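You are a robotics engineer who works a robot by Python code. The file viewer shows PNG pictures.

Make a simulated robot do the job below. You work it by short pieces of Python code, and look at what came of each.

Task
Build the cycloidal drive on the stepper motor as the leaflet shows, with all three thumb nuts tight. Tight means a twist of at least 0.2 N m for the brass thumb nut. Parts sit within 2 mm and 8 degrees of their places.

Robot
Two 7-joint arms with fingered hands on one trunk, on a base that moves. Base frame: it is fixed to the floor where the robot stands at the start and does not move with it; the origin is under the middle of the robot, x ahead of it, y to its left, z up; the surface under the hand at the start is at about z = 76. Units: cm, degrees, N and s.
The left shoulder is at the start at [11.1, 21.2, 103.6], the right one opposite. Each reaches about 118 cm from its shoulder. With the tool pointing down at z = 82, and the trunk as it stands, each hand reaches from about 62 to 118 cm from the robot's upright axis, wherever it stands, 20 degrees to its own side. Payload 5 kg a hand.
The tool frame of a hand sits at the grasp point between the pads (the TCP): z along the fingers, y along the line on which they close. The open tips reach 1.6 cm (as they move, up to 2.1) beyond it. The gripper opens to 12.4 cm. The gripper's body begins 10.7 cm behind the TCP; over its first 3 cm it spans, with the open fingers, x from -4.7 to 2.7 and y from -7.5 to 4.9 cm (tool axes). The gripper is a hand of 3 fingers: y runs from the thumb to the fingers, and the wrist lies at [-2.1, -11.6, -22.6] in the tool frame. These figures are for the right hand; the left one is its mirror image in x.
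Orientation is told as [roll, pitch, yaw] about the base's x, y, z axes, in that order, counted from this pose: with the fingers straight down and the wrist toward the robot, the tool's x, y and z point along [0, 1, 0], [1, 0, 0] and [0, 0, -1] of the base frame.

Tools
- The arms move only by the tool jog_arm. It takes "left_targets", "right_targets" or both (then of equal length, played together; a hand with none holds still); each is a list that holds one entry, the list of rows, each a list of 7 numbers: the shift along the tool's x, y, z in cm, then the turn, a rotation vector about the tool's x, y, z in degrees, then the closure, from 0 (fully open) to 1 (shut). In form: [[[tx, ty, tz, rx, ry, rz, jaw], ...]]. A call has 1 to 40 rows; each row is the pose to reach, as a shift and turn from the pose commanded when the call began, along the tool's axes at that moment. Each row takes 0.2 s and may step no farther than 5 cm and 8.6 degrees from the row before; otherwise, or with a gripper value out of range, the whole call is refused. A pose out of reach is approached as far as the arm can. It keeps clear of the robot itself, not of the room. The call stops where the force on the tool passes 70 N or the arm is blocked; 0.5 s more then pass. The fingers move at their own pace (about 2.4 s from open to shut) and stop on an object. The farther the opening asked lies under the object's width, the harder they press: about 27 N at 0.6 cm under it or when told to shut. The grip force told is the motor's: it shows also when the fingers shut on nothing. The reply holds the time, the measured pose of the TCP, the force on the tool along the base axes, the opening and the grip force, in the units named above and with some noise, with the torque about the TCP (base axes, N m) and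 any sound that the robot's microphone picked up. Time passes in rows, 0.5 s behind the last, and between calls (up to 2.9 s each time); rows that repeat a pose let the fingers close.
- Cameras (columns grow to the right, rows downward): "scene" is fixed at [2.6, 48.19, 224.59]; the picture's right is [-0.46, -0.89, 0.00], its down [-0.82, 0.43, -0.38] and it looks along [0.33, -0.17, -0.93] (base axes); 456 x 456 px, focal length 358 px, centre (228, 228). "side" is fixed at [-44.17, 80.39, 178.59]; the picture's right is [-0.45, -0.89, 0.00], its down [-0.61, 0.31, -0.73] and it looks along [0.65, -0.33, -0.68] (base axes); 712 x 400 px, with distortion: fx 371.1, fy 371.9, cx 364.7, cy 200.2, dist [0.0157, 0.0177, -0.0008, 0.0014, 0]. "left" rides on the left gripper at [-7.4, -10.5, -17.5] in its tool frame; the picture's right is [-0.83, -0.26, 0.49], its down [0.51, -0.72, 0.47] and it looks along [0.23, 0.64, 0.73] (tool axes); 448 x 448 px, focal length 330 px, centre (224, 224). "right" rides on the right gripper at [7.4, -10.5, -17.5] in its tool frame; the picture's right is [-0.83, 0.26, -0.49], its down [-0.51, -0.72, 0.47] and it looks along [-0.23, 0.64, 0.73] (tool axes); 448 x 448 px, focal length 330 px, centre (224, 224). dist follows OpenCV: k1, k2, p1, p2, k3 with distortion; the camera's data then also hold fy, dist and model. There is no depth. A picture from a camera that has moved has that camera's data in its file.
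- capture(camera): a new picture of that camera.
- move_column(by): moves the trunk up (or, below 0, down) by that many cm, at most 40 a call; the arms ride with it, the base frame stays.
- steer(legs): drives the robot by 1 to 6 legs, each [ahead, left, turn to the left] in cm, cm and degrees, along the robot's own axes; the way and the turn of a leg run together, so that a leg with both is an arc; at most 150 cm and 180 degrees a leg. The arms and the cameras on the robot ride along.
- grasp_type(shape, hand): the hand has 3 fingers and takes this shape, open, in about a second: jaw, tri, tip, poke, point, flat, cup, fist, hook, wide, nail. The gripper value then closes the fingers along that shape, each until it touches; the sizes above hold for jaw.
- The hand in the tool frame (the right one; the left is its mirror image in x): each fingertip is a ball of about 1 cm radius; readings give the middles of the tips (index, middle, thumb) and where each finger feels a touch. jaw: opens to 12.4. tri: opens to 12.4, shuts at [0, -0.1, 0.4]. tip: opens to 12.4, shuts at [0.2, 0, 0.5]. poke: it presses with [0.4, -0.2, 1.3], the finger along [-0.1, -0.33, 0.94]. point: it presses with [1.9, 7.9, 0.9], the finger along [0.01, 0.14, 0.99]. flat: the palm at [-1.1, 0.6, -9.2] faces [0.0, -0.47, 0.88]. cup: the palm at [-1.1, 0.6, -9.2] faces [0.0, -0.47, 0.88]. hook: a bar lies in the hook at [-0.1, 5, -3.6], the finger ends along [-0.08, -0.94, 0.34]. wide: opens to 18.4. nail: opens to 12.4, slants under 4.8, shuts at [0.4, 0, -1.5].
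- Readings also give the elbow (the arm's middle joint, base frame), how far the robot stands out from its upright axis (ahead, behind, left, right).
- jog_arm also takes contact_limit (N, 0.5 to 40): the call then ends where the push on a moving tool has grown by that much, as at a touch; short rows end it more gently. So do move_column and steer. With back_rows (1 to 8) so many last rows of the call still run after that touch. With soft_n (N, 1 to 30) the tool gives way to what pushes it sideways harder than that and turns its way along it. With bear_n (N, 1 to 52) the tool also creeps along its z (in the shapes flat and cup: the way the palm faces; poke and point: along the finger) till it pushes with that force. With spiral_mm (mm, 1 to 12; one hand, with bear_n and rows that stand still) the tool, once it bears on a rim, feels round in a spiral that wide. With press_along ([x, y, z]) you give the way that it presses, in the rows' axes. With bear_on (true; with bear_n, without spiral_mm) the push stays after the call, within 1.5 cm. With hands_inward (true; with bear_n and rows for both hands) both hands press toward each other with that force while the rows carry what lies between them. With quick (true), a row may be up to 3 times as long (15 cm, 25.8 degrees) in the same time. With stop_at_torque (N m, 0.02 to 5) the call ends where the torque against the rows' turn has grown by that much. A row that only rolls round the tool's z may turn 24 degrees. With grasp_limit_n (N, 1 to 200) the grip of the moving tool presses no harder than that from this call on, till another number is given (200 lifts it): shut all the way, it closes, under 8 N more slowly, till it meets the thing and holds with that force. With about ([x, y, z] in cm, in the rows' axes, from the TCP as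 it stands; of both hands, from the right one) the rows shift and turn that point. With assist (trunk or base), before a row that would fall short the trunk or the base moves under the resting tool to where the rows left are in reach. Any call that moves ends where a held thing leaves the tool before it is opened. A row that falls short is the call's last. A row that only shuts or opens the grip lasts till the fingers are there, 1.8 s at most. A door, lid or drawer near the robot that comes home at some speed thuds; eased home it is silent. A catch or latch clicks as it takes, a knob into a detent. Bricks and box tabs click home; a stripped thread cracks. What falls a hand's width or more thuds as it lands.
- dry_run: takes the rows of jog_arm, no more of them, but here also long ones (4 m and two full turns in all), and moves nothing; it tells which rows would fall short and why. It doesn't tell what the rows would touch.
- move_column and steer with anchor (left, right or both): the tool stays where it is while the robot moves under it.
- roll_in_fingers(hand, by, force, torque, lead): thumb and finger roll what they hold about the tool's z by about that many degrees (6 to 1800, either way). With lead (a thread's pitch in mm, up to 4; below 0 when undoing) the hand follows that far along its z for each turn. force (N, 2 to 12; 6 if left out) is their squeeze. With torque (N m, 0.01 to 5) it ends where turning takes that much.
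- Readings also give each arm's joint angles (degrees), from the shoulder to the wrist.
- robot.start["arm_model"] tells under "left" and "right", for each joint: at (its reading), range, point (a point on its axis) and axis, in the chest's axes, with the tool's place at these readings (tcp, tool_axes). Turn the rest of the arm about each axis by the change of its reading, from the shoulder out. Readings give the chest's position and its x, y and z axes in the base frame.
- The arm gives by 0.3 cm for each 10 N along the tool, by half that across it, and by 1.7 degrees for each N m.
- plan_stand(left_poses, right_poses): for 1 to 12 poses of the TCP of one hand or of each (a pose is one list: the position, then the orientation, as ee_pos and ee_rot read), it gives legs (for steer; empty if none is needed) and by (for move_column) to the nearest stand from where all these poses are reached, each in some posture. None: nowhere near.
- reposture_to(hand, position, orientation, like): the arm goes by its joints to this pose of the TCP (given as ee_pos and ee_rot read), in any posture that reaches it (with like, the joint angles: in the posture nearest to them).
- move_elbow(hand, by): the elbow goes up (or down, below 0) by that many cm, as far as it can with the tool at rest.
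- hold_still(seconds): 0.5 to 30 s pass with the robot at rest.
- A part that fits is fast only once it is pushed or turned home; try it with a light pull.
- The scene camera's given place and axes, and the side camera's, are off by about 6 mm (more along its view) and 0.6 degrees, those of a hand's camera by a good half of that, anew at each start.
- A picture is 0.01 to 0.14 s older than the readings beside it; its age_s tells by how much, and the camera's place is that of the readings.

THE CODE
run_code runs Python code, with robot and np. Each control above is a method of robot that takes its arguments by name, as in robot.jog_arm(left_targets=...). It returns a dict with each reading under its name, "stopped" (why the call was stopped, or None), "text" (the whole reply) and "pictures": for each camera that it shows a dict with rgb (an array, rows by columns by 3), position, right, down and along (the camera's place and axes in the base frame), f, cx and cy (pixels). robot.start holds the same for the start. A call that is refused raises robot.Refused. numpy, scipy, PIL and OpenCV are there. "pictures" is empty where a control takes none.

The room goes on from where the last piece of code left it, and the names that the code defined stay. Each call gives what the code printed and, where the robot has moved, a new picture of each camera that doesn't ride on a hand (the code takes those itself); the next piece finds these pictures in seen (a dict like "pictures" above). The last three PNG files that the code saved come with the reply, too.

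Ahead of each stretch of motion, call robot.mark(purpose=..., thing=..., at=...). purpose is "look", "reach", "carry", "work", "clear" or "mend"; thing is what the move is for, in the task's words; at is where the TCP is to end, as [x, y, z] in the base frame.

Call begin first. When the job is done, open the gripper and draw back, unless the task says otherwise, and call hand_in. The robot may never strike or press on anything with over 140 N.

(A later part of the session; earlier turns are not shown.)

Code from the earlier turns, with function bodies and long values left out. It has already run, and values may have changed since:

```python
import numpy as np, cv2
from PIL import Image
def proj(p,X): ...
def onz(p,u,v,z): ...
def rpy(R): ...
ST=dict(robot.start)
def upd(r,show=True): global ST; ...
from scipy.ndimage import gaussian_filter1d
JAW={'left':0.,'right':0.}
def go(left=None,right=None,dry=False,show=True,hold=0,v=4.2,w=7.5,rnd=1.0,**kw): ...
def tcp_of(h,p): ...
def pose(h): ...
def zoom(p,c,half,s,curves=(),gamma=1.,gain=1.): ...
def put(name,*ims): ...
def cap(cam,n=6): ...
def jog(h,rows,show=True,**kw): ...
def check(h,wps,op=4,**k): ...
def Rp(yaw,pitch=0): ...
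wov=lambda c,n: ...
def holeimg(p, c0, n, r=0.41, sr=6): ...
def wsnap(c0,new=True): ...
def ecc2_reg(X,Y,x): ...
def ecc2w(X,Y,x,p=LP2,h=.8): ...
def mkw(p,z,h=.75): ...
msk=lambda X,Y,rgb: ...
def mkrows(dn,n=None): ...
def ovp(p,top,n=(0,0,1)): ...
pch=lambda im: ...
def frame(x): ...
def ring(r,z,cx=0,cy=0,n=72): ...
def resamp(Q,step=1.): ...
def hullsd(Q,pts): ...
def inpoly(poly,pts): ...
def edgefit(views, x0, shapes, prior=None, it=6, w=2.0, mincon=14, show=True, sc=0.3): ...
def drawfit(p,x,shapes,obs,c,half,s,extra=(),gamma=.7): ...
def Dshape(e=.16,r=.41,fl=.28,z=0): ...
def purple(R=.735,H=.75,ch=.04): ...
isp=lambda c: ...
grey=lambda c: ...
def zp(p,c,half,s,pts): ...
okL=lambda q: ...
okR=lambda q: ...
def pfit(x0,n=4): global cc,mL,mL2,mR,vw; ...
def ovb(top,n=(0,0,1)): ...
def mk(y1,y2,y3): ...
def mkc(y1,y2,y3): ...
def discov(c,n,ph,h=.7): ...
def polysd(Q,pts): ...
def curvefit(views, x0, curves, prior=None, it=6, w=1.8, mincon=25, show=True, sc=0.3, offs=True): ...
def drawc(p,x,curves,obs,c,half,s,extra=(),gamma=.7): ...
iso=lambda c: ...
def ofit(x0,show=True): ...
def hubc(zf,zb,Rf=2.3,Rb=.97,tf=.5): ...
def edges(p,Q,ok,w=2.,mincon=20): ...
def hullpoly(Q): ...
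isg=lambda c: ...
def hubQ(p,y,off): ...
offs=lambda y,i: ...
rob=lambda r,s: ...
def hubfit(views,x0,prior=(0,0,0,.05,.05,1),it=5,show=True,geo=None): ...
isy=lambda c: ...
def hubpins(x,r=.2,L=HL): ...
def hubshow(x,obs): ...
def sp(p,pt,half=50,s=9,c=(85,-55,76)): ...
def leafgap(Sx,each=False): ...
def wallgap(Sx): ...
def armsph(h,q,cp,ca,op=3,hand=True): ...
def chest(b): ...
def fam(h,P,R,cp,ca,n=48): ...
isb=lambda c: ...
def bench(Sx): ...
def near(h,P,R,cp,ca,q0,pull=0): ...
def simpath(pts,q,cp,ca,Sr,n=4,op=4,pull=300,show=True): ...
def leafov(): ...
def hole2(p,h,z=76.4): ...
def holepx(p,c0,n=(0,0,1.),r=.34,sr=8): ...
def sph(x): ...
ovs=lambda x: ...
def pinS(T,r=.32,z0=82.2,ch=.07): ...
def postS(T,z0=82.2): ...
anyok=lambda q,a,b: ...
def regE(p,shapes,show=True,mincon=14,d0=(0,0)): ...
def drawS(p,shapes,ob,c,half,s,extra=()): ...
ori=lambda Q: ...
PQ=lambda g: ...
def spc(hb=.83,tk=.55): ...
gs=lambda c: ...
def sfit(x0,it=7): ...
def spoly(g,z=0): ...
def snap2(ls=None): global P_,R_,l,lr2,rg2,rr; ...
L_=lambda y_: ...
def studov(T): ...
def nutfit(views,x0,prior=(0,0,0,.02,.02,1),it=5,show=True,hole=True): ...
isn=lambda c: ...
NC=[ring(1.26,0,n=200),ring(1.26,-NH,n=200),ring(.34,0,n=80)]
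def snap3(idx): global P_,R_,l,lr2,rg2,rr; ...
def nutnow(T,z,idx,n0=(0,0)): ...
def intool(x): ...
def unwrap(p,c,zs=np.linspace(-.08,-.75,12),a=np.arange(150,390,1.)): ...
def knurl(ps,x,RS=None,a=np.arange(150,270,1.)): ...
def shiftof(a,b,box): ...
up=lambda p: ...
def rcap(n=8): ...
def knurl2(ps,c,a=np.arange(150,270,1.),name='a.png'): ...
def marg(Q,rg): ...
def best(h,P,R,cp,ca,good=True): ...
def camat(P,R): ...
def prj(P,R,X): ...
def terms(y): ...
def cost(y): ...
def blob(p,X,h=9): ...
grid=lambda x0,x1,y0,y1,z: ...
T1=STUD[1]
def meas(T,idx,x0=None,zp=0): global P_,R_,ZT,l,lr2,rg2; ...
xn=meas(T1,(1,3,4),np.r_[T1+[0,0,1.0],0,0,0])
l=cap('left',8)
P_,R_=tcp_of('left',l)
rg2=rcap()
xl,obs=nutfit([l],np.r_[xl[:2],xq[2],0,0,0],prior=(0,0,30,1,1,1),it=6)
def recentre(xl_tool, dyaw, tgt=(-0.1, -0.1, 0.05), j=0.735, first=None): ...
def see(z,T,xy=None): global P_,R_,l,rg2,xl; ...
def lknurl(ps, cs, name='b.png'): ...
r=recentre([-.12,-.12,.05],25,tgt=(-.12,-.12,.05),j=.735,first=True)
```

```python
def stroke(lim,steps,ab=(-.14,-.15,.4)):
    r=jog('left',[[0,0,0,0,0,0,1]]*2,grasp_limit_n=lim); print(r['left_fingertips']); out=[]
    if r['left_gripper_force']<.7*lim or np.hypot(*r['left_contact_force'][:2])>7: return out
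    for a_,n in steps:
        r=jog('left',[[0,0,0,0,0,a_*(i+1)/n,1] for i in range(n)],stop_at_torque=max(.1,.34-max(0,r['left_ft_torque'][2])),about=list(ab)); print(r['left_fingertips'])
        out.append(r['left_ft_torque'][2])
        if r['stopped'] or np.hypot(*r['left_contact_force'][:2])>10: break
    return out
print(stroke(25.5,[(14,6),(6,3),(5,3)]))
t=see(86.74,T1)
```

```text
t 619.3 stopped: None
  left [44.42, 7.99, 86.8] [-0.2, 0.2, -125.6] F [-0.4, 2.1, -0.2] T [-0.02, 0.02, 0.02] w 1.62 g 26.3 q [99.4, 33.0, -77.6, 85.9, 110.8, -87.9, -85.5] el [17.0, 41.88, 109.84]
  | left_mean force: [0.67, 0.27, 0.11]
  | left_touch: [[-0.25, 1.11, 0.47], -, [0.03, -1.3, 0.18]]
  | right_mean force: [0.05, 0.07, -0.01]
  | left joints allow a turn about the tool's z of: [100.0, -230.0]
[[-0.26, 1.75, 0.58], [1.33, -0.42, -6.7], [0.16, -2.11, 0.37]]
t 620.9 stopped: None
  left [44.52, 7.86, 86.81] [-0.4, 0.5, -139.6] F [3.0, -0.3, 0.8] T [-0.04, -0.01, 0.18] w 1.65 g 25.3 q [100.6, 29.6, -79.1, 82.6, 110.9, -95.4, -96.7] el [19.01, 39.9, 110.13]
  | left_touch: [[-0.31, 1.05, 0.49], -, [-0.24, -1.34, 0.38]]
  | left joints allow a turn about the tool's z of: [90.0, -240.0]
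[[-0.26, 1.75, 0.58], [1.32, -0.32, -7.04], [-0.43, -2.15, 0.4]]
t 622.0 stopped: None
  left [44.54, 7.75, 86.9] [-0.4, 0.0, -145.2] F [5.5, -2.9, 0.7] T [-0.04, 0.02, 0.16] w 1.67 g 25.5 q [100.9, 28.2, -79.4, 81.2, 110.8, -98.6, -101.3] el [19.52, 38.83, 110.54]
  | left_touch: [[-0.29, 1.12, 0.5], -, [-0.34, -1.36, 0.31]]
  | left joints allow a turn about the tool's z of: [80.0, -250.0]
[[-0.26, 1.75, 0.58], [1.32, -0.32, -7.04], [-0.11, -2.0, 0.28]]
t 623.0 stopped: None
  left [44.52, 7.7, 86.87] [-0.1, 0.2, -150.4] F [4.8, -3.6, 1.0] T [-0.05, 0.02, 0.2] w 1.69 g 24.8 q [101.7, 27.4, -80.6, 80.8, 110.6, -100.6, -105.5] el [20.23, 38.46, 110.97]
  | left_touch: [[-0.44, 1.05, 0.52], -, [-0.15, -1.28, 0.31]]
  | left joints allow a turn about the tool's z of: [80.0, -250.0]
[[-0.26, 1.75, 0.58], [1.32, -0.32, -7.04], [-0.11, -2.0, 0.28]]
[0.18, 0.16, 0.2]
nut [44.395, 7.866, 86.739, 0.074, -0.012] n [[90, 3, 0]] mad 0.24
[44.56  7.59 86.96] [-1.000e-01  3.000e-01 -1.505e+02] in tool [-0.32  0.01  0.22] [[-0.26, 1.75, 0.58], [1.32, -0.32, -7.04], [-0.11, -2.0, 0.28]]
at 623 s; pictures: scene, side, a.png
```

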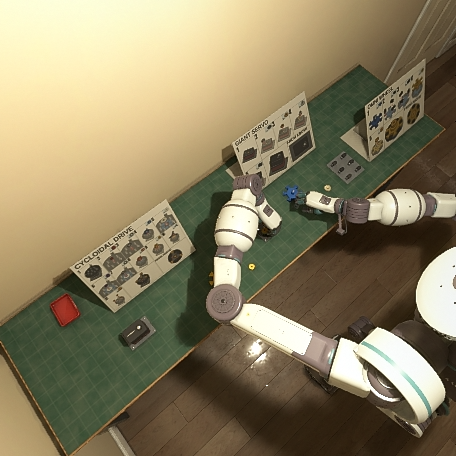

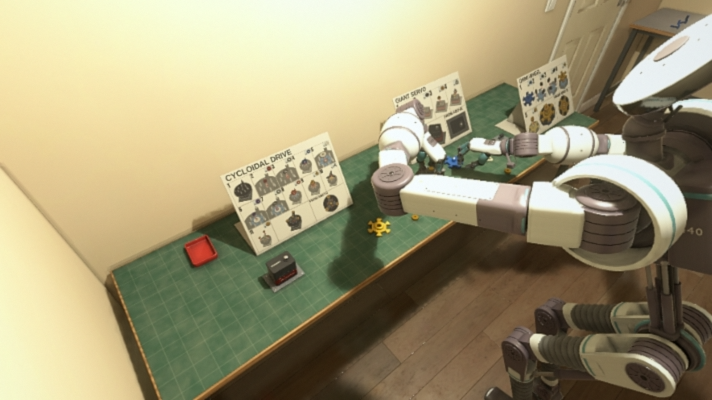

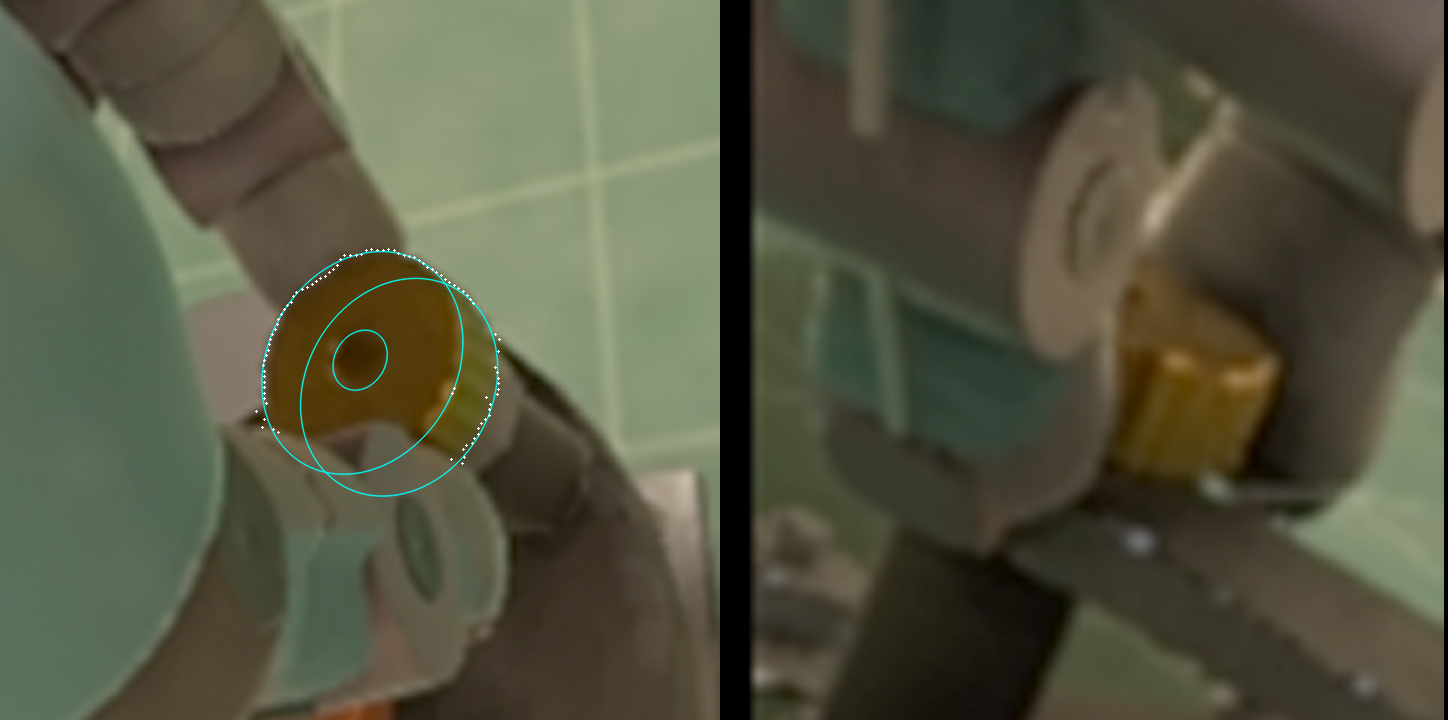

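```python
ra=rcap(16); la=cap('left',16)
r=jog('left',[[0.02*(i+1),0,0,0,0,2*(i+1),1] for i in range(3)],stop_at_torque=.16,about=[-.25,-.12,.4]); print(r['left_fingertips'])
rb=rcap(16); lb=cap('left',16)
cB=np.r_[44.485,8.075,86.77]
knurl2((ra,rb),cB,a=np.arange(235,335,1.),name='b.png')
put('a.png',zoom(ra,cB+[.6,-.5,-.4],20,18,gamma=.6),zoom(rb,cB+[.6,-.5,-.4],20,18,gamma=.6))
```

```text
t 624.0 stopped: None
  left [44.54, 7.67, 86.75] [-0.2, 0.3, -156.3] F [4.7, -3.4, 0.1] T [-0.07, -0.04, 0.26] w 1.69 g 25.6 q [102.1, 26.2, -81.1, 80.2, 109.6, -103.4, -109.9] el [20.64, 37.48, 111.18]
  | left_touch: [[-0.38, 1.08, 0.43], -, [-0.19, -1.27, 0.29]]
  | left joints allow a turn about the tool's z of: [70.0, -260.0]
[[-0.26, 1.75, 0.58], [1.32, -0.32, -7.04], [-0.11, -2.0, 0.28]]
at 624 s; pictures: scene, side, b.png, a.png
```

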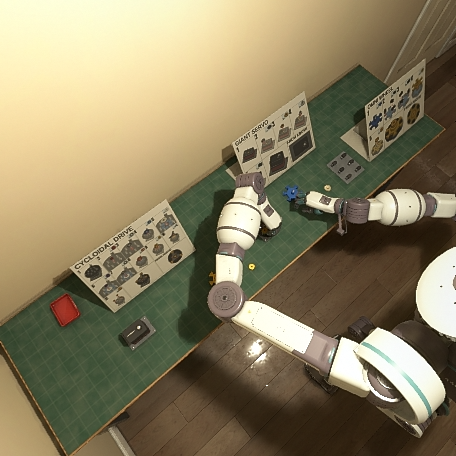

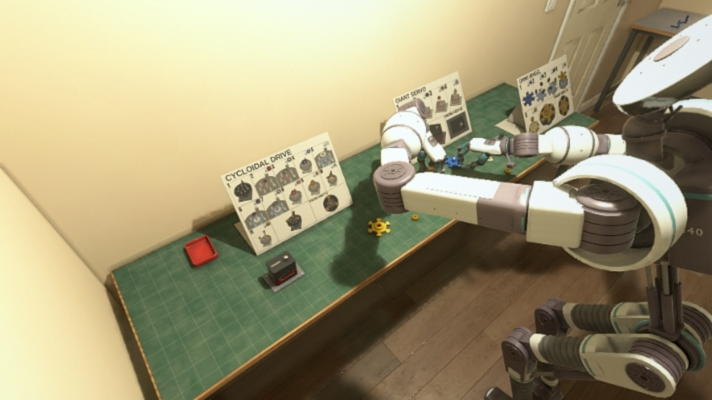

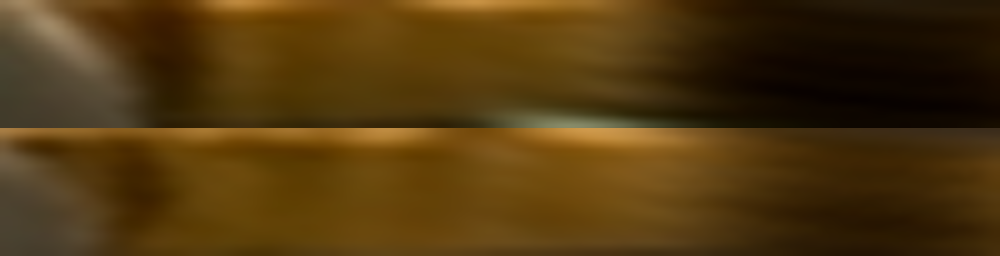

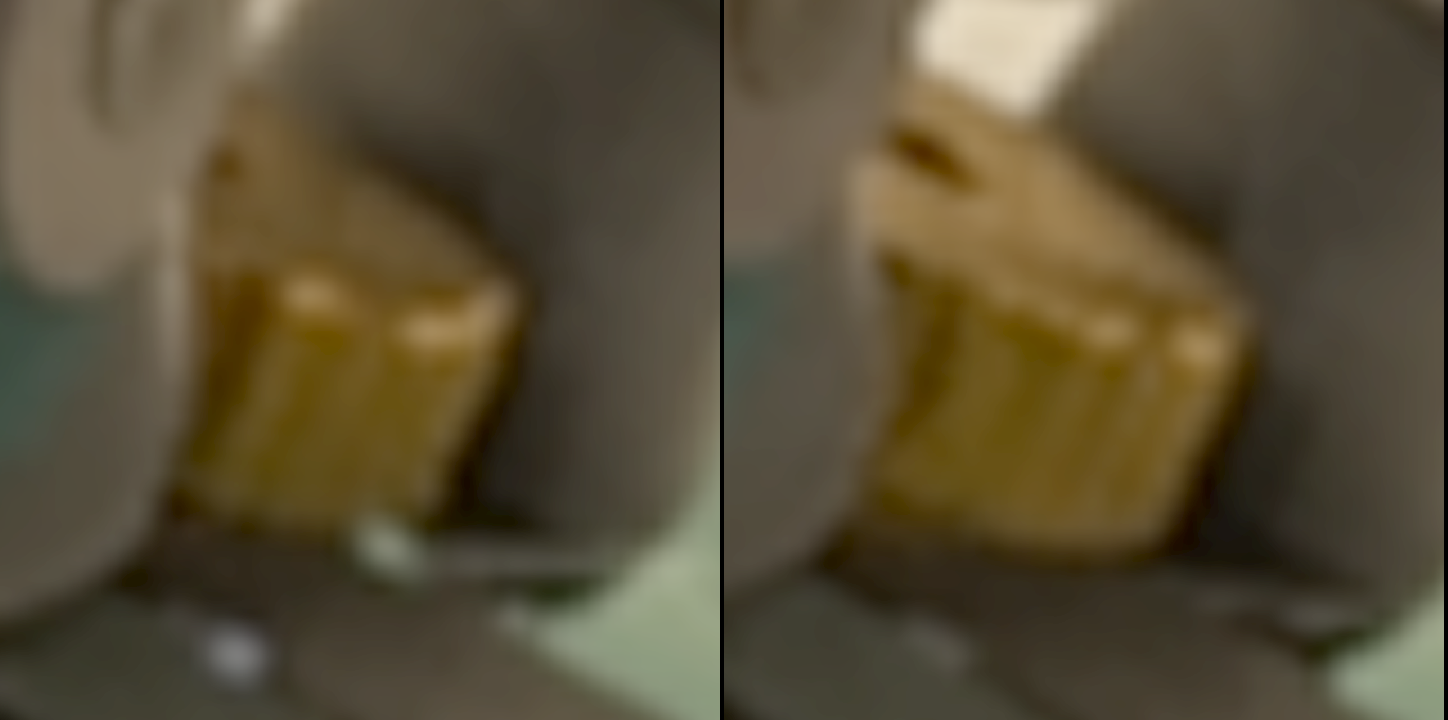

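```python
def tq(n=3):
    T=[]
    for i in range(n):
        r=robot.hold_still(seconds=0.5); upd(r,False); T.append(r['left_ft_torque'][2])
    print('Tz',T,np.mean(T).round(3),r['left_contact_force'],r['left_touch']); return np.mean(T)
tq(3)
```

```text
Tz [0.28, 0.22, 0.01] 0.17 [-2.3, 2.1, 0.2] [[-0.1, 1.09, 0.49], None, [0.28, -1.27, 0.29]]
at 626 s; pictures: scene, side
```

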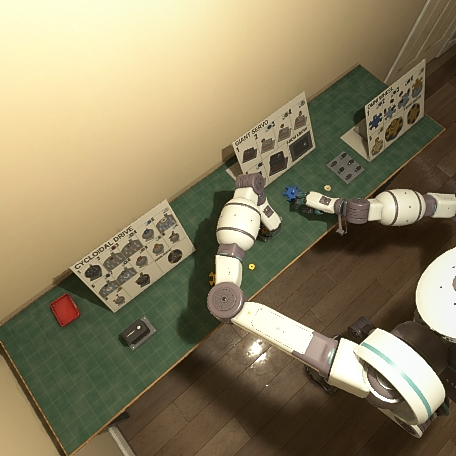

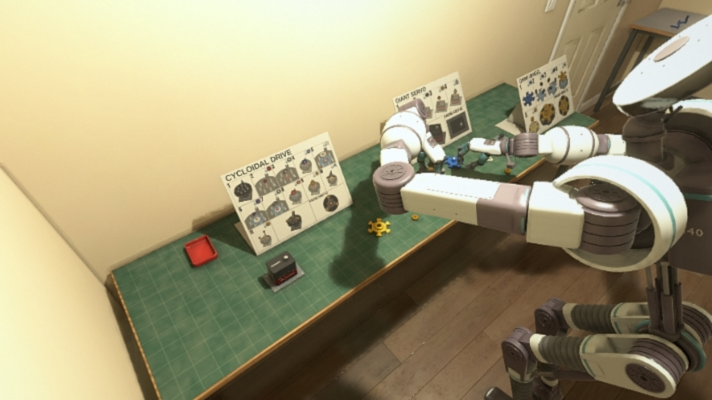

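```python
rc=rcap(16); lc=cap('left',16); print(ST['left_fingertips'],ST['left_ee_pos'],ST['left_ee_rot'])
put('a.png',*[zoom(p,cB+[.6,-.5,-.4],20,12.5,gamma=.6) for p in (ra,rb,rc)])
put('b.png',*[zoom(p,proj(lb,cB)+[4,4],45,5.5,gamma=.55) for p in (la,lb,lc)])
```

```text
[[-0.33, 1.73, 0.48], [1.32, -0.32, -7.04], [0.35, -2.11, 0.3]] [44.28, 8.05, 86.85] [-0.4, 0.4, -156.7]
at 626 s; pictures: a.png, b.png
```

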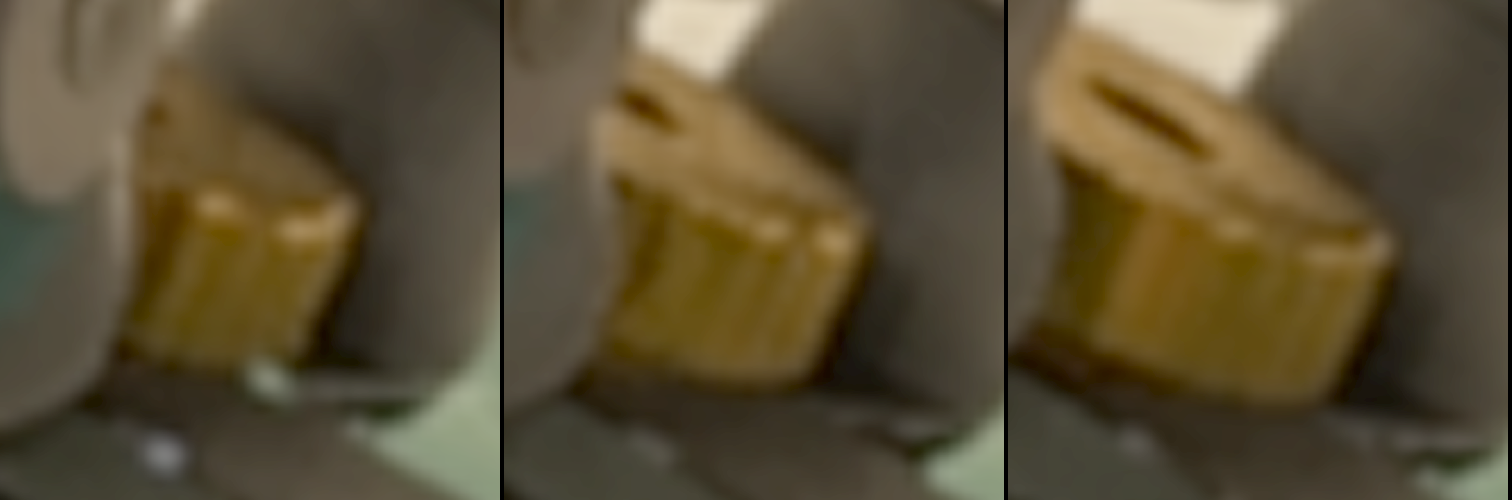

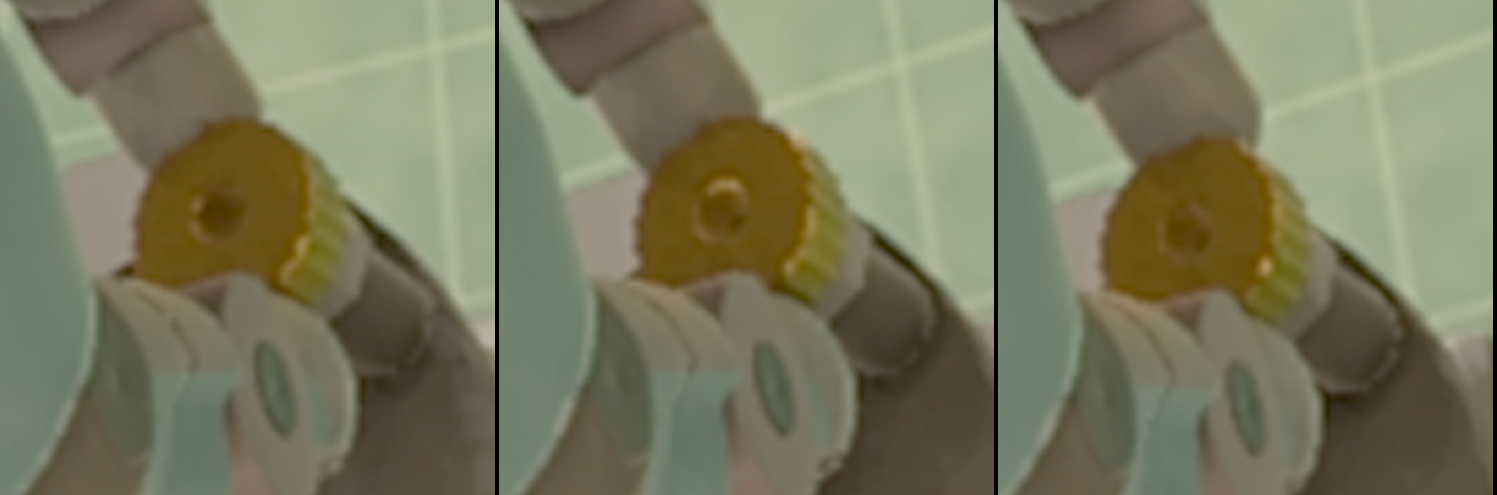

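```python
r=recentre([-.14,-.12,.08],32,tgt=(-.14,-.12,.05),j=.735,first=True)
t=see(86.74,T1); la,xa=l,xl.copy()
```

```text
t 627.9 stopped: None
  left [44.45, 7.78, 86.83] [-0.4, 0.3, -124.9] F [-0.7, -0.4, 1.0] T [-0.02, 0.01, 0.01] w 3.49 g 0.1 q [99.5, 33.0, -78.2, 85.8, 111.1, -87.2, -85.0] el [17.03, 41.81, 110.38]
  | left joints allow a turn about the tool's z of: [100.0, -230.0]
nut [44.418, 8.049, 86.743, -0.037, -0.448] n [[94, 61, 8]] mad 0.23
[44.47  7.86 86.88] [  -0.5    0.3 -125. ] in tool [-0.15 -0.13  0.13] [[-0.08, 2.57, 0.49], [1.16, -0.38, -5.66], [0.12, -2.78, 0.32]]
at 628 s; pictures: scene, side, a.png
```

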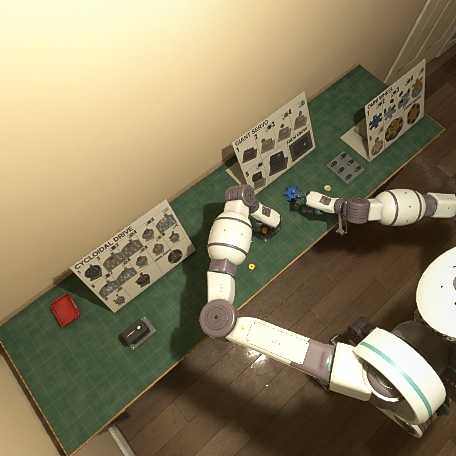

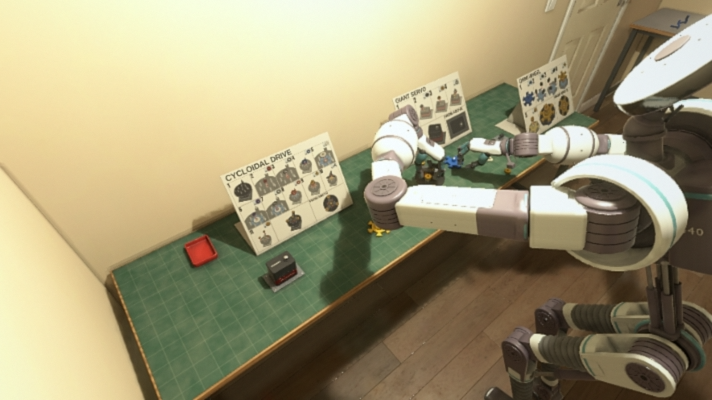

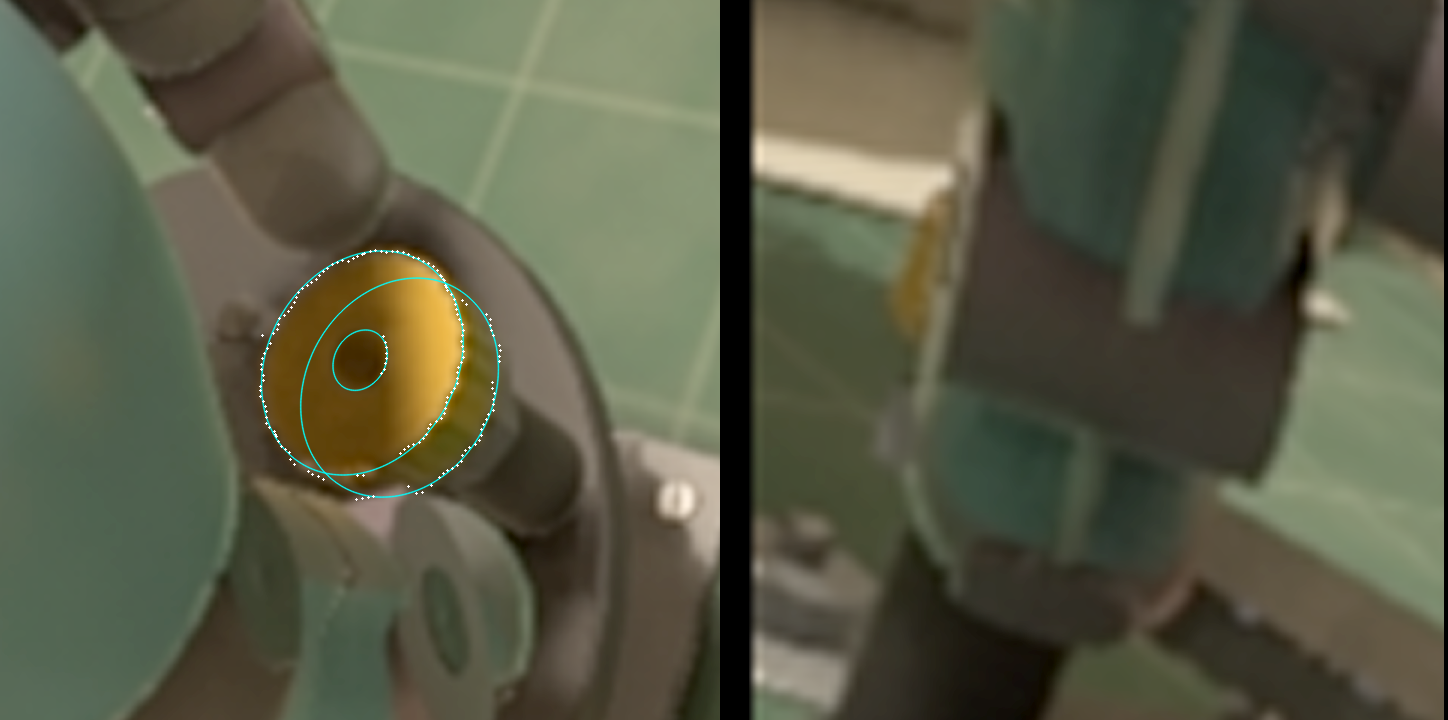

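```python
def kphase(p,z=86.74,show=None):
    P,R=tcp_of('left',p); xx,_=nutfit([p],np.r_[(P+R@np.array([-.15,-.1,0]))[:2],z,0,0,0],prior=(0,0,30,3,3,1),it=6,show=False)
    y_=rpy(R)[2]; a=np.arange(y_+195,y_+300,1.); U=unwrap(p,xx[:3],np.linspace(-.2,-.7,10),a)[...,:2].mean((0,2))
    U=U/gaussian_filter1d(U,7,mode='nearest')-1; w=np.hanning(len(a)); c=(U*w*np.exp(24j*np.radians(a))).sum()/w.sum()
    return round(np.degrees(np.angle(c))/24%15,1),round(abs(c),3)
def stroke(lim,steps,ab=(-.14,-.15,.4),z=86.74):
    r=jog('left',[[0,0,0,0,0,0,1]]*2,grasp_limit_n=lim); print(r['left_fingertips'],'knurl',kphase(cap('left',16),z)); out=[]
    if r['left_gripper_force']<.7*lim or np.hypot(*r['left_contact_force'][:2])>7: return out
    for a_,n in steps:
        r=jog('left',[[0,0,0,0,0,a_*(i+1)/n,1] for i in range(n)],stop_at_torque=max(.12,.35-max(0,r['left_ft_torque'][2])),about=list(ab)); print(r['left_fingertips'],'knurl',kphase(cap('left',16),z))
        out.append(r['left_ft_torque'][2])
        if r['stopped'] or np.hypot(*r['left_contact_force'][:2])>10: break
    return out
print([kphase(p) for p in (la,lb,lc)])
print(stroke(25.5,[(10,4),(5,2),(5,2),(4,2)]))
```

```text
[(np.float64(2.5), np.float64(0.031)), (np.float64(7.2), np.float64(0.032)), (np.float64(4.9), np.float64(0.04))]
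t 629.8 stopped: None
  left [44.45, 7.79, 86.81] [-0.4, 0.2, -124.8] F [2.9, -1.1, -0.3] T [-0.09, 0.01, 0.0] w 1.92 g 25.3 q [99.4, 33.0, -78.2, 85.7, 111.0, -87.2, -84.9] el [17.11, 42.11, 110.12]
  | left_mean force: [0.48, -0.84, 0.03]
  | left_touch: [[-0.29, 1.04, 0.58], -, [-0.18, -1.36, 0.33]]
  | right_mean force: [-0.05, -0.07, -0.05]
  | left joints allow a turn about the tool's z of: [100.0, -230.0]
[[-0.22, 1.66, 0.55], [1.24, -0.36, -6.61], [0.1, -2.11, 0.35]] knurl (np.float64(4.0), np.float64(0.046))
t 631.0 stopped: None
  left [44.45, 7.76, 86.85] [-0.7, 0.1, -134.4] F [1.7, -2.0, 0.7] T [-0.07, 0.03, 0.08] w 1.78 g 25.5 q [99.9, 30.6, -78.5, 83.1, 111.3, -93.1, -92.6] el [18.61, 40.27, 110.13]
  | left_touch: [[-0.48, 0.98, 0.48], -, [-0.34, -1.41, 0.29]]
  | left joints allow a turn about the tool's z of: [90.0, -240.0]
[[-0.61, 1.69, 0.52], [1.26, -0.32, -7.1], [-0.14, -2.09, 0.29]] knurl (np.float64(4.2), np.float64(0.036))
t 631.8 stopped: None
  left [44.52, 7.72, 86.85] [-0.9, 0.3, -139.6] F [3.1, -2.3, 0.4] T [0.0, 0.01, 0.16] w 1.78 g 25.6 q [100.9, 29.5, -79.6, 82.4, 111.3, -95.4, -96.6] el [19.17, 39.88, 110.86]
  | left_touch: [[-0.52, 1.03, 0.5], -, [-0.3, -1.4, 0.35]]
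  | left joints allow a turn about the tool's z of: [90.0, -240.0]
[[-0.57, 1.59, 0.41], [1.26, -0.32, -7.1], [-0.35, -2.06, 0.33]] knurl (np.float64(4.5), np.float64(0.038))
t 632.6 stopped: None
  left [44.42, 7.67, 86.94] [-0.5, 0.1, -144.4] F [0.6, -3.8, 0.0] T [-0.06, 0.0, 0.16] w 1.79 g 25.5 q [101.1, 28.5, -79.8, 81.4, 111.1, -98.0, -100.7] el [19.74, 38.85, 110.66]
  | left_touch: [[-0.66, 1.19, 0.46], -, [-0.5, -1.34, 0.32]]
  | left joints allow a turn about the tool's z of: [80.0, -250.0]
[[-0.63, 1.73, 0.48], [1.1, -0.17, -7.1], [-0.52, -2.16, 0.32]] knurl (np.float64(5.2), np.float64(0.035))
t 633.6 stopped: None
  left [44.45, 7.98, 86.73] [-0.5, 0.1, -148.6] F [-1.6, 0.0, 0.0] T [-0.01, 0.07, 0.05] w 1.78 g 25.8 q [101.3, 27.7, -80.2, 81.0, 110.5, -100.1, -103.9] el [20.02, 38.25, 110.87]
  | left_touch: [[-0.38, 1.12, 0.49], -, [-0.36, -1.37, 0.31]]
  | left joints allow a turn about the tool's z of: [80.0, -250.0]
[[-0.63, 1.73, 0.48], [1.1, -0.17, -7.1], [-0.46, -2.09, 0.34]] knurl (np.float64(5.3), np.float64(0.028))
[0.08, 0.16, 0.16, 0.05]
at 634 s; pictures: scene, side
```

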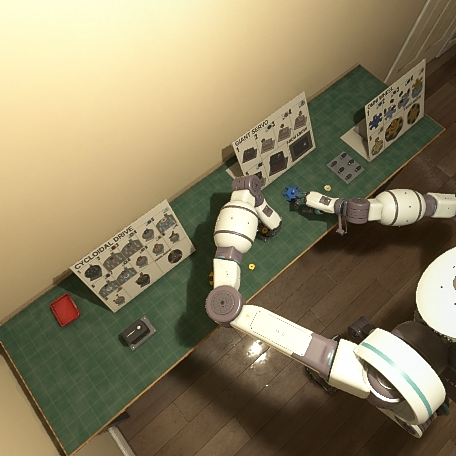

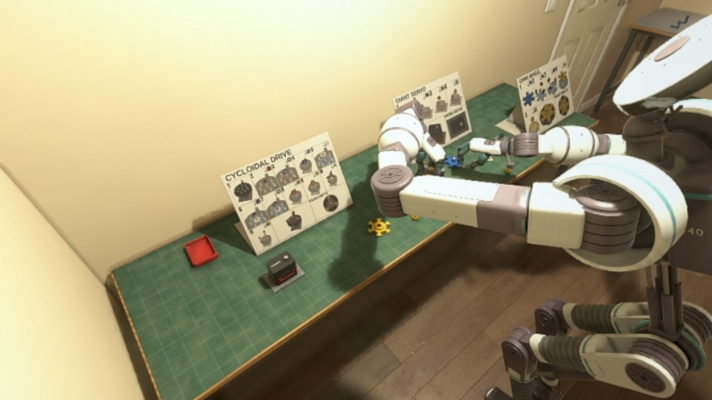

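```python
r=jog('left',[[0,0,0,0,0,6,1],[0,0,0,0,0,12,1]],stop_at_torque=.3,about=[-.35,-.12,.4]); print(r['left_fingertips'],'knurl',kphase(cap('left',16)))
```

```text
t 634.5 stopped: None
  left [44.3, 7.91, 86.85] [-0.4, -0.2, -160.6] F [-0.1, 1.0, 1.4] T [-0.01, 0.02, 0.2] w 1.78 g 25.3 q [103.8, 25.6, -83.9, 79.6, 110.7, -104.5, -113.8] el [21.34, 37.24, 111.92]
  | left_touch: [[-0.49, 0.97, 0.5], -, [-0.38, -1.4, 0.31]]
  | left joints allow a turn about the tool's z of: [70.0, -260.0]
[[-0.6, 1.65, 0.49], [1.1, -0.17, -7.1], [-0.72, -2.1, 0.3]] knurl (np.float64(4.8), np.float64(0.039))
at 634 s; pictures: scene, side
```

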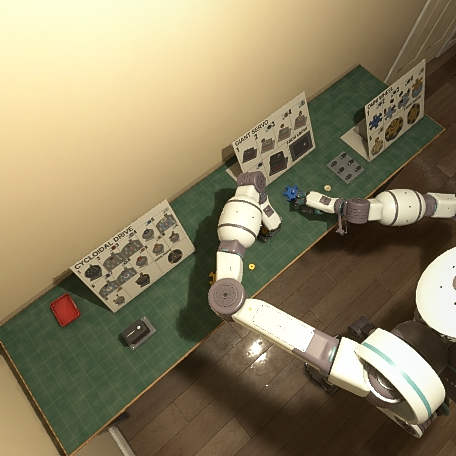

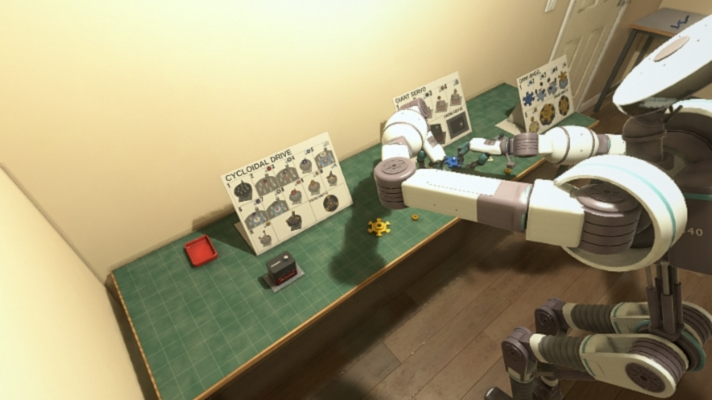

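```python
r=jog('left',[[0,0,0,0,0,3.5,1],[0,0,0,0,0,7,1]],stop_at_torque=.15,about=[-.42,-.18,.4]); print(r['left_fingertips'],'knurl',kphase(cap('left',16)))
rb=rcap(16); put('a.png',zoom(rb,cB+[.6,-.5,-.4],36,10,gamma=.6))
```

```text
t 635.3 stopped: None
  left [44.32, 9.06, 86.66] [-1.0, -0.2, -167.4] F [-2.2, 29.8, 1.0] T [0.03, -0.03, -0.05] w 1.61 g 25.2 q [106.9, 24.9, -89.2, 79.0, 111.7, -105.3, -120.4] el [22.05, 36.84, 114.15]
  | left_touch: [[-0.28, 0.43, 0.23], -, [0.11, -0.85, 0.2]]
  | left joints allow a turn about the tool's z of: [60.0, -270.0]
[[-0.87, 0.6, 0.19], [1.1, -0.17, -7.1], [-0.12, -1.58, 0.14]] knurl (np.float64(10.3), np.float64(0.005))
at 635 s; pictures: scene, side, a.png
```

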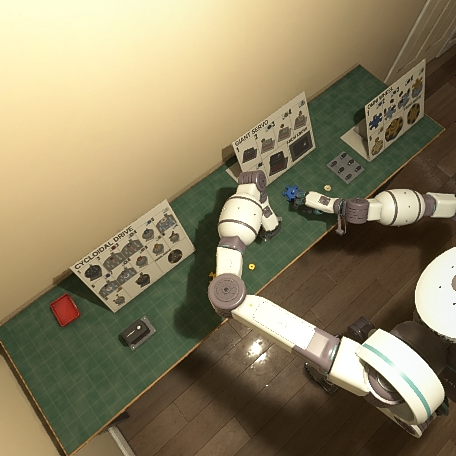

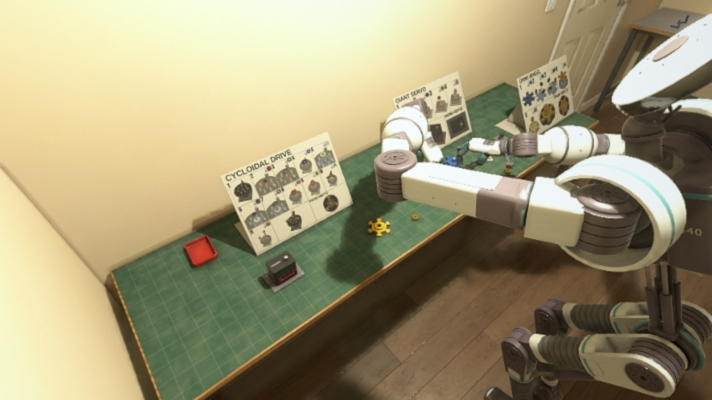

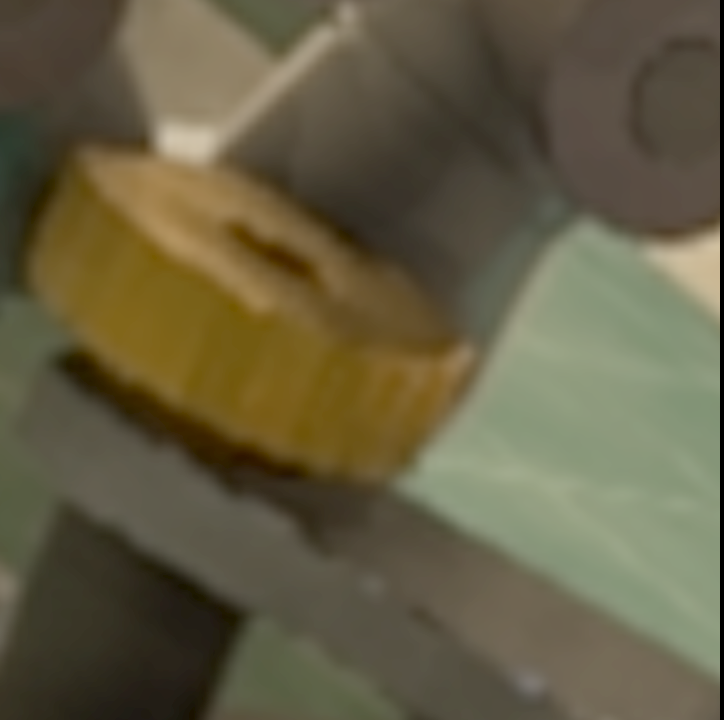

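```python
robot.mark(purpose='mend',thing='brass thumb nut',at=[44.3,8.0,86.8])
r=jog('left',[[0,0,0,0,0,0,.69]])
t=see(86.74,T1,xy=[44.4,8.0]); print('knurl',kphase(cap('left',16)))
xq,oo=nutfit([rg2],np.r_[xn[:2],86.75,0,0,0],prior=(20,20,0,1,1,1),it=6)
rb=rcap(16); put('b.png',zoom(rb,cB+[.6,-.5,-.4],36,10,gamma=.6))
```

```text
t 638.1 stopped: None
  left [44.17, 9.71, 86.67] [-1.2, 0.0, -167.3] F [0.0, 0.3, 1.2] T [-0.01, 0.0, -0.01] w 3.96 g 0.1 q [106.7, 25.6, -89.0, 79.2, 111.4, -105.6, -120.7] el [21.38, 36.96, 114.18]
  | left_mean force: [-0.06, 1.13, 0.09]
  | right_mean force: [0.12, 0.12, 0.01]
  | left joints allow a turn about the tool's z of: [60.0, -270.0]
nut [44.456, 7.871, 86.741, 0.056, 0.043] n [[58, 0, 0]] mad 0.12
[44.29  9.51 86.71] [-1.200e+00 -1.000e-01 -1.673e+02] in tool [ 1.64  0.2  -0.06] [[-0.1, 2.91, 0.51], [1.3, -0.48, -5.72], [0.07, -3.04, 0.4]]
Traceback (most recent call last):
  File "code266", line 3, in <module>
    t=see(86.74,T1,xy=[44.4,8.0]); print('knurl',kphase(cap('left',16)))
                                                 ~~~~~~^^^^^^^^^^^^^^^^
  File "code263", line 2, in kphase
    P,R=tcp_of('left',p); xx,_=nutfit([p],np.r_[(P+R@np.array([-.15,-.1,0]))[:2],z,0,0,0],prior=(0,0,30,3,3,1),it=6,show=False)
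                               ~~~~~~^^^^^^^^^^^^^^^^^^^^^^^^^^^^^^^^^^^^^^^^^^^^^^^^^^^^^^^^^^^^^^^^^^^^^^^^^^^^^^^^^^^^^^^^^^
  File "code206", line 10, in nutfit
    s_=least_squares(f,x,jac=lambda y:np.stack([(f(y+d)-f(y-d))/(2*d.sum()) for d in np.diag([.01]*3+[.2]*3)],1),max_nfev=10); x=s_.x
  File "code206", line 9, in <lambda>
    f=lambda y:np.r_[rob(np.concatenate([polysd(Q,pts) for p,o in zip(views,ob) for Q,pts in zip(QQ(p,y),o) if len(pts)]),.4),(y-x0)*prior]
                         ~~~~~~~~~~~~~~^^^^^^^^^^^^^^^^^^^^^^^^^^^^^^^^^^^^^^^^^^^^^^^^^^^^^^^^^^^^^^^^^^^^^^^^^^^^^^^^^^
ValueError: need at least one array to concatenate
at 638 s; pictures: scene, side, a.png
```

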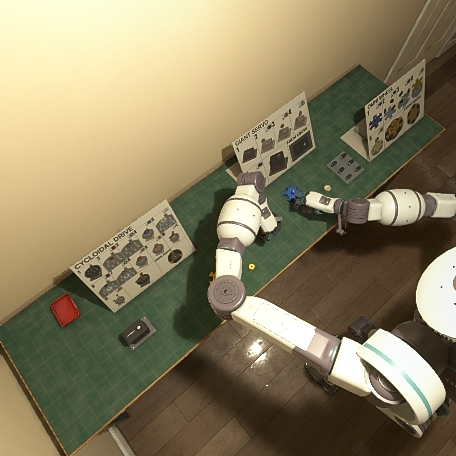

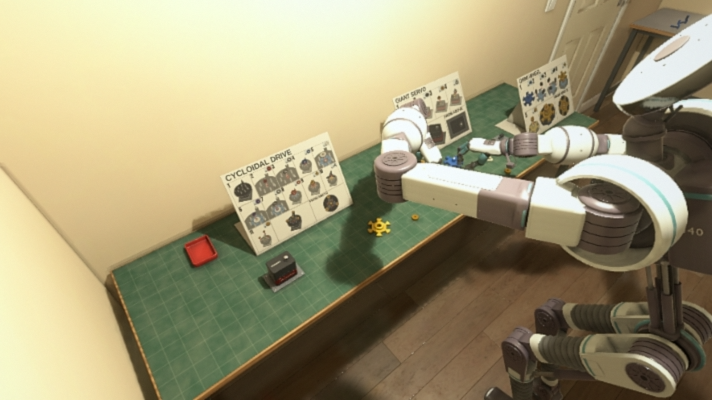

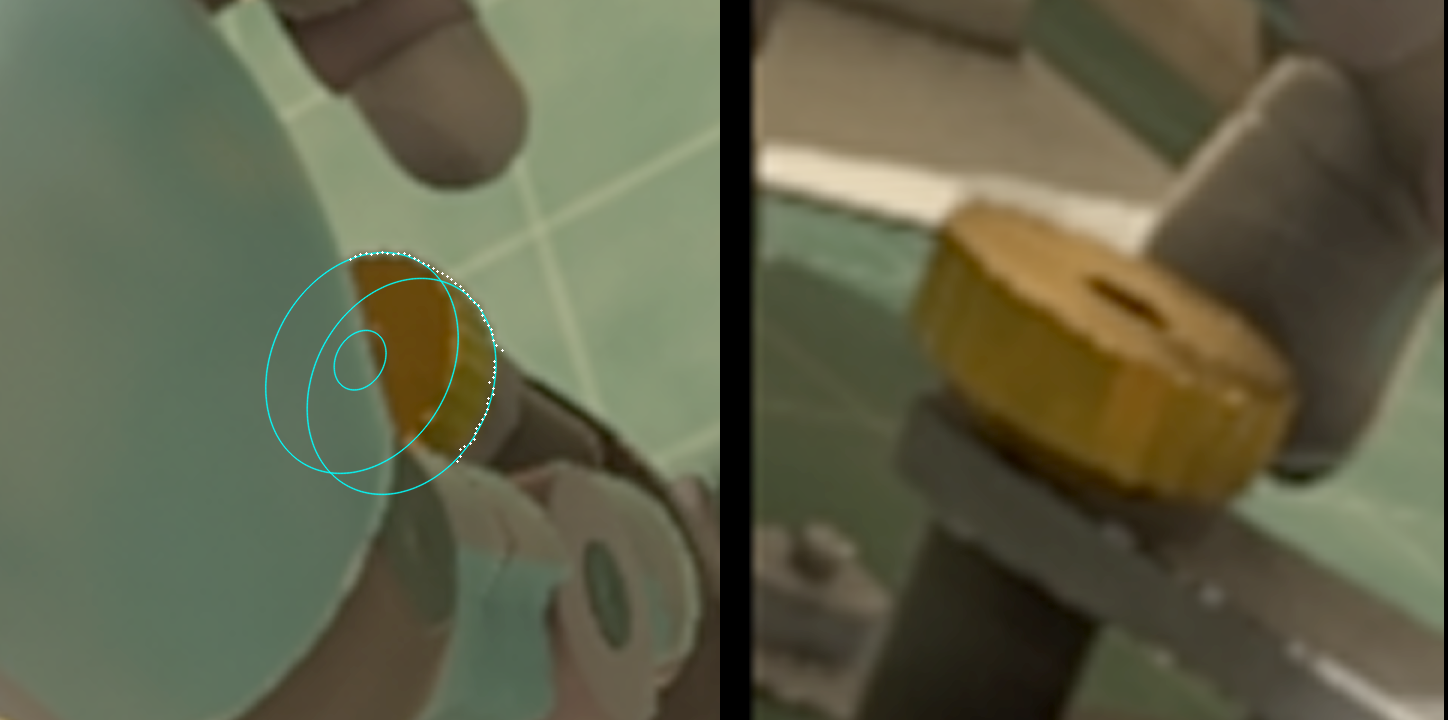

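```python
def kph2(p,xx,a):
    U=unwrap(p,xx[:3],np.linspace(-.2,-.7,10),a)[...,:2].mean((0,2))
    U=U/gaussian_filter1d(U,7,mode='nearest')-1; w=np.hanning(len(a)); c=(U*w*np.exp(24j*np.radians(a))).sum()/w.sum()
    return round(float(np.degrees(np.angle(c))/24%15),1),round(float(abs(c)),3)
ld=cap('left',24); xx,_=nutfit([ld],xl,prior=(0,0,30,3,3,1),it=6)
xc,_=nutfit([lc],np.r_[44.4,8.0,86.74,0,0,0],prior=(0,0,30,3,3,1),it=7); xb_,_=nutfit([lb],np.r_[44.4,7.9,86.74,0,0,0],prior=(0,0,30,3,3,1),it=7)
a=np.arange(45,135,1.)
print('lb',kph2(lb,xb_,a),'lc',kph2(lc,xc,a),'now',kph2(ld,xx,a))
ims=[cv2.resize(np.clip(unwrap(p,c[:3],np.linspace(.05,-.8,16),np.arange(30,150,1.))*2.2,0,255).astype(np.uint8),None,fx=10,fy=8,interpolation=cv2.INTER_CUBIC) for p,c in((lb,xb_),(lc,xc),(ld,xx))]
Image.fromarray(np.vstack(ims)).save('b.png')
rd=rcap(24); xq,oo=nutfit([rd],np.r_[xn[:2],86.75,0,0,0],prior=(20,20,0,1,1,1),it=6)
knurl2((rc,rb,rd),cB,a=np.arange(190,310,1.))
```

```text
nut [44.456, 7.872, 86.741, 0.062, 0.047] n [[58, 0, 0]] mad 0.12
nut [44.449, 8.025, 86.734, -0.002, -0.044] n [[95, 3, 0]] mad 0.17
nut [44.361, 7.988, 86.731, -0.014, -0.078] n [[97, 1, 0]] mad 0.26
lb (7.1, 0.033) lc (4.9, 0.043) now (4.4, 0.027)
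nut [44.574, 8.017, 86.736, -0.099, 0.611] n [[79, 42, 21]] mad 0.17
at 638 s; pictures: b.png, a.png
```

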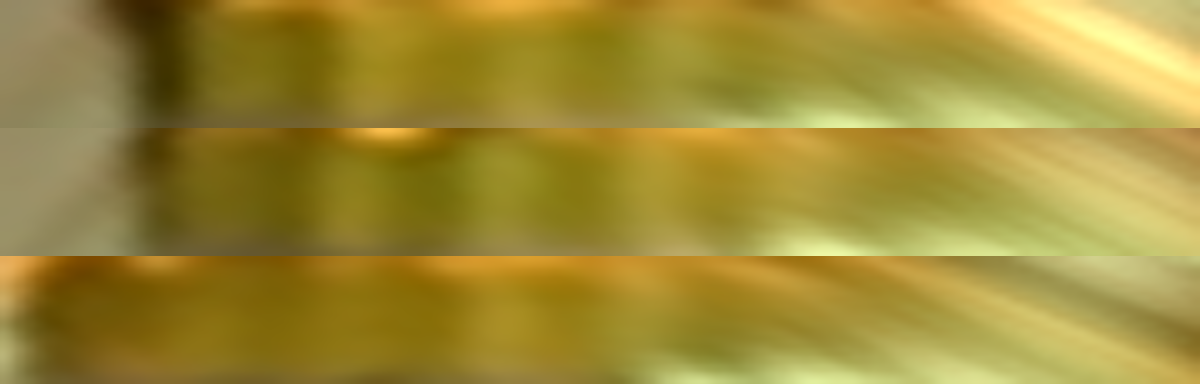

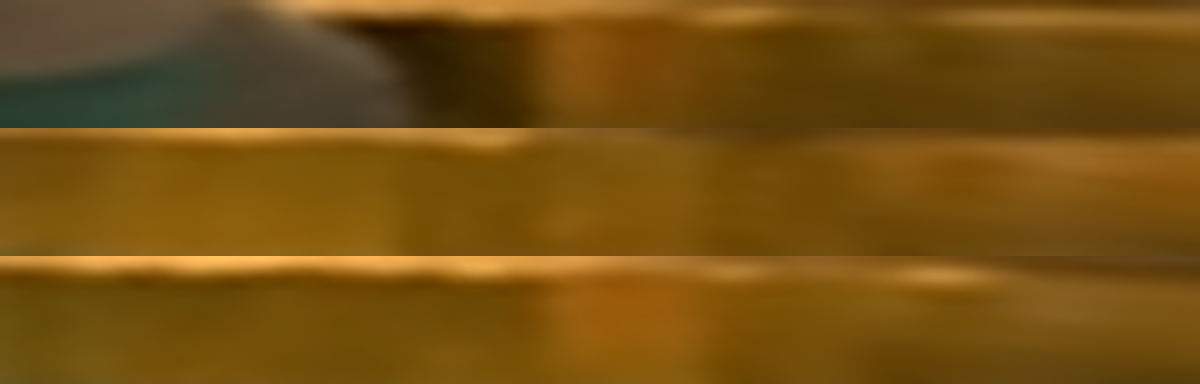

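```python
NA=np.array([35.55,18.55,77.17]); Ra_=Rp(-70)
Pn,Rn=pose('left'); Ph=np.r_[NA[:2],82.5]-Ra_@np.array([-.35,-.15,0])
robot.mark(purpose='reach',thing='brass thumb nut',at=[35.8,18.5,76.5])
wl=[(Pn+[0,0,3.2],Rp(-163),.62,1.6),([40,15,90],Rp(-115),.4,2.5),(Ph+[0,0,2.5],Rp(-80),.2,2.5),(Ph,Ra_,.15,2)]
check('left',wl)
r=go(left=wl,dry=True,w=8)
if 'every row' in r['text']:
    r=go(left=wl,w=8,rnd=.8)
    r=robot.grasp_type(shape='nail',hand='left'); upd(r,False); JAW['left']=0.
    l=cap('left',8); P_,R_=tcp_of('left',l)
    xa,obs=nutfit([l],np.r_[onz(l,*blob(l,NA,32),76.9)[:2],77.17,0,0,0],prior=(0,0,50,1,1,1),it=7)
    print(P_,rpy(R_),(R_.T@(xa[:3]-P_)).round(2))
    rr=cap('right',16)
    put('a.png',drawc(l,xa,NC,obs,xa[:3],60,6),zoom(rr,[80,125],80,4.5))
```

```text
rows 18 leaflet gap 15.7 other hand 15.0
rows 17 every row is in reach
left fingertips at the last pose, as now bent (base frame): [[36.8, 14.1, 82.0], [37.0, 17.9, 88.2], [35.0, 19.7, 82.1]]
t 641.9 stopped: None
  left [35.93, 17.03, 82.52] [0.0, -0.4, -70.2] F [-0.8, -0.1, -0.1] T [-0.02, 0.03, -0.02] w 10.73 g 0.1 q [97.1, 59.6, -86.9, 111.7, 96.9, -48.3, -37.8] el [-0.15, 55.41, 113.37]
  | left joints allow a turn about the tool's z of: [160.0, -170.0]
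nut [35.32, 18.607, 77.169, -0.481, -0.073] n [[74, 91, 32]] mad 0.18
[35.79918417 16.94816576 82.44789636] [ -0.13809134  -0.46440204 -70.26361966] [ 0.12 -1.77  5.26]
at 647 s; pictures: scene, side, a.png
```

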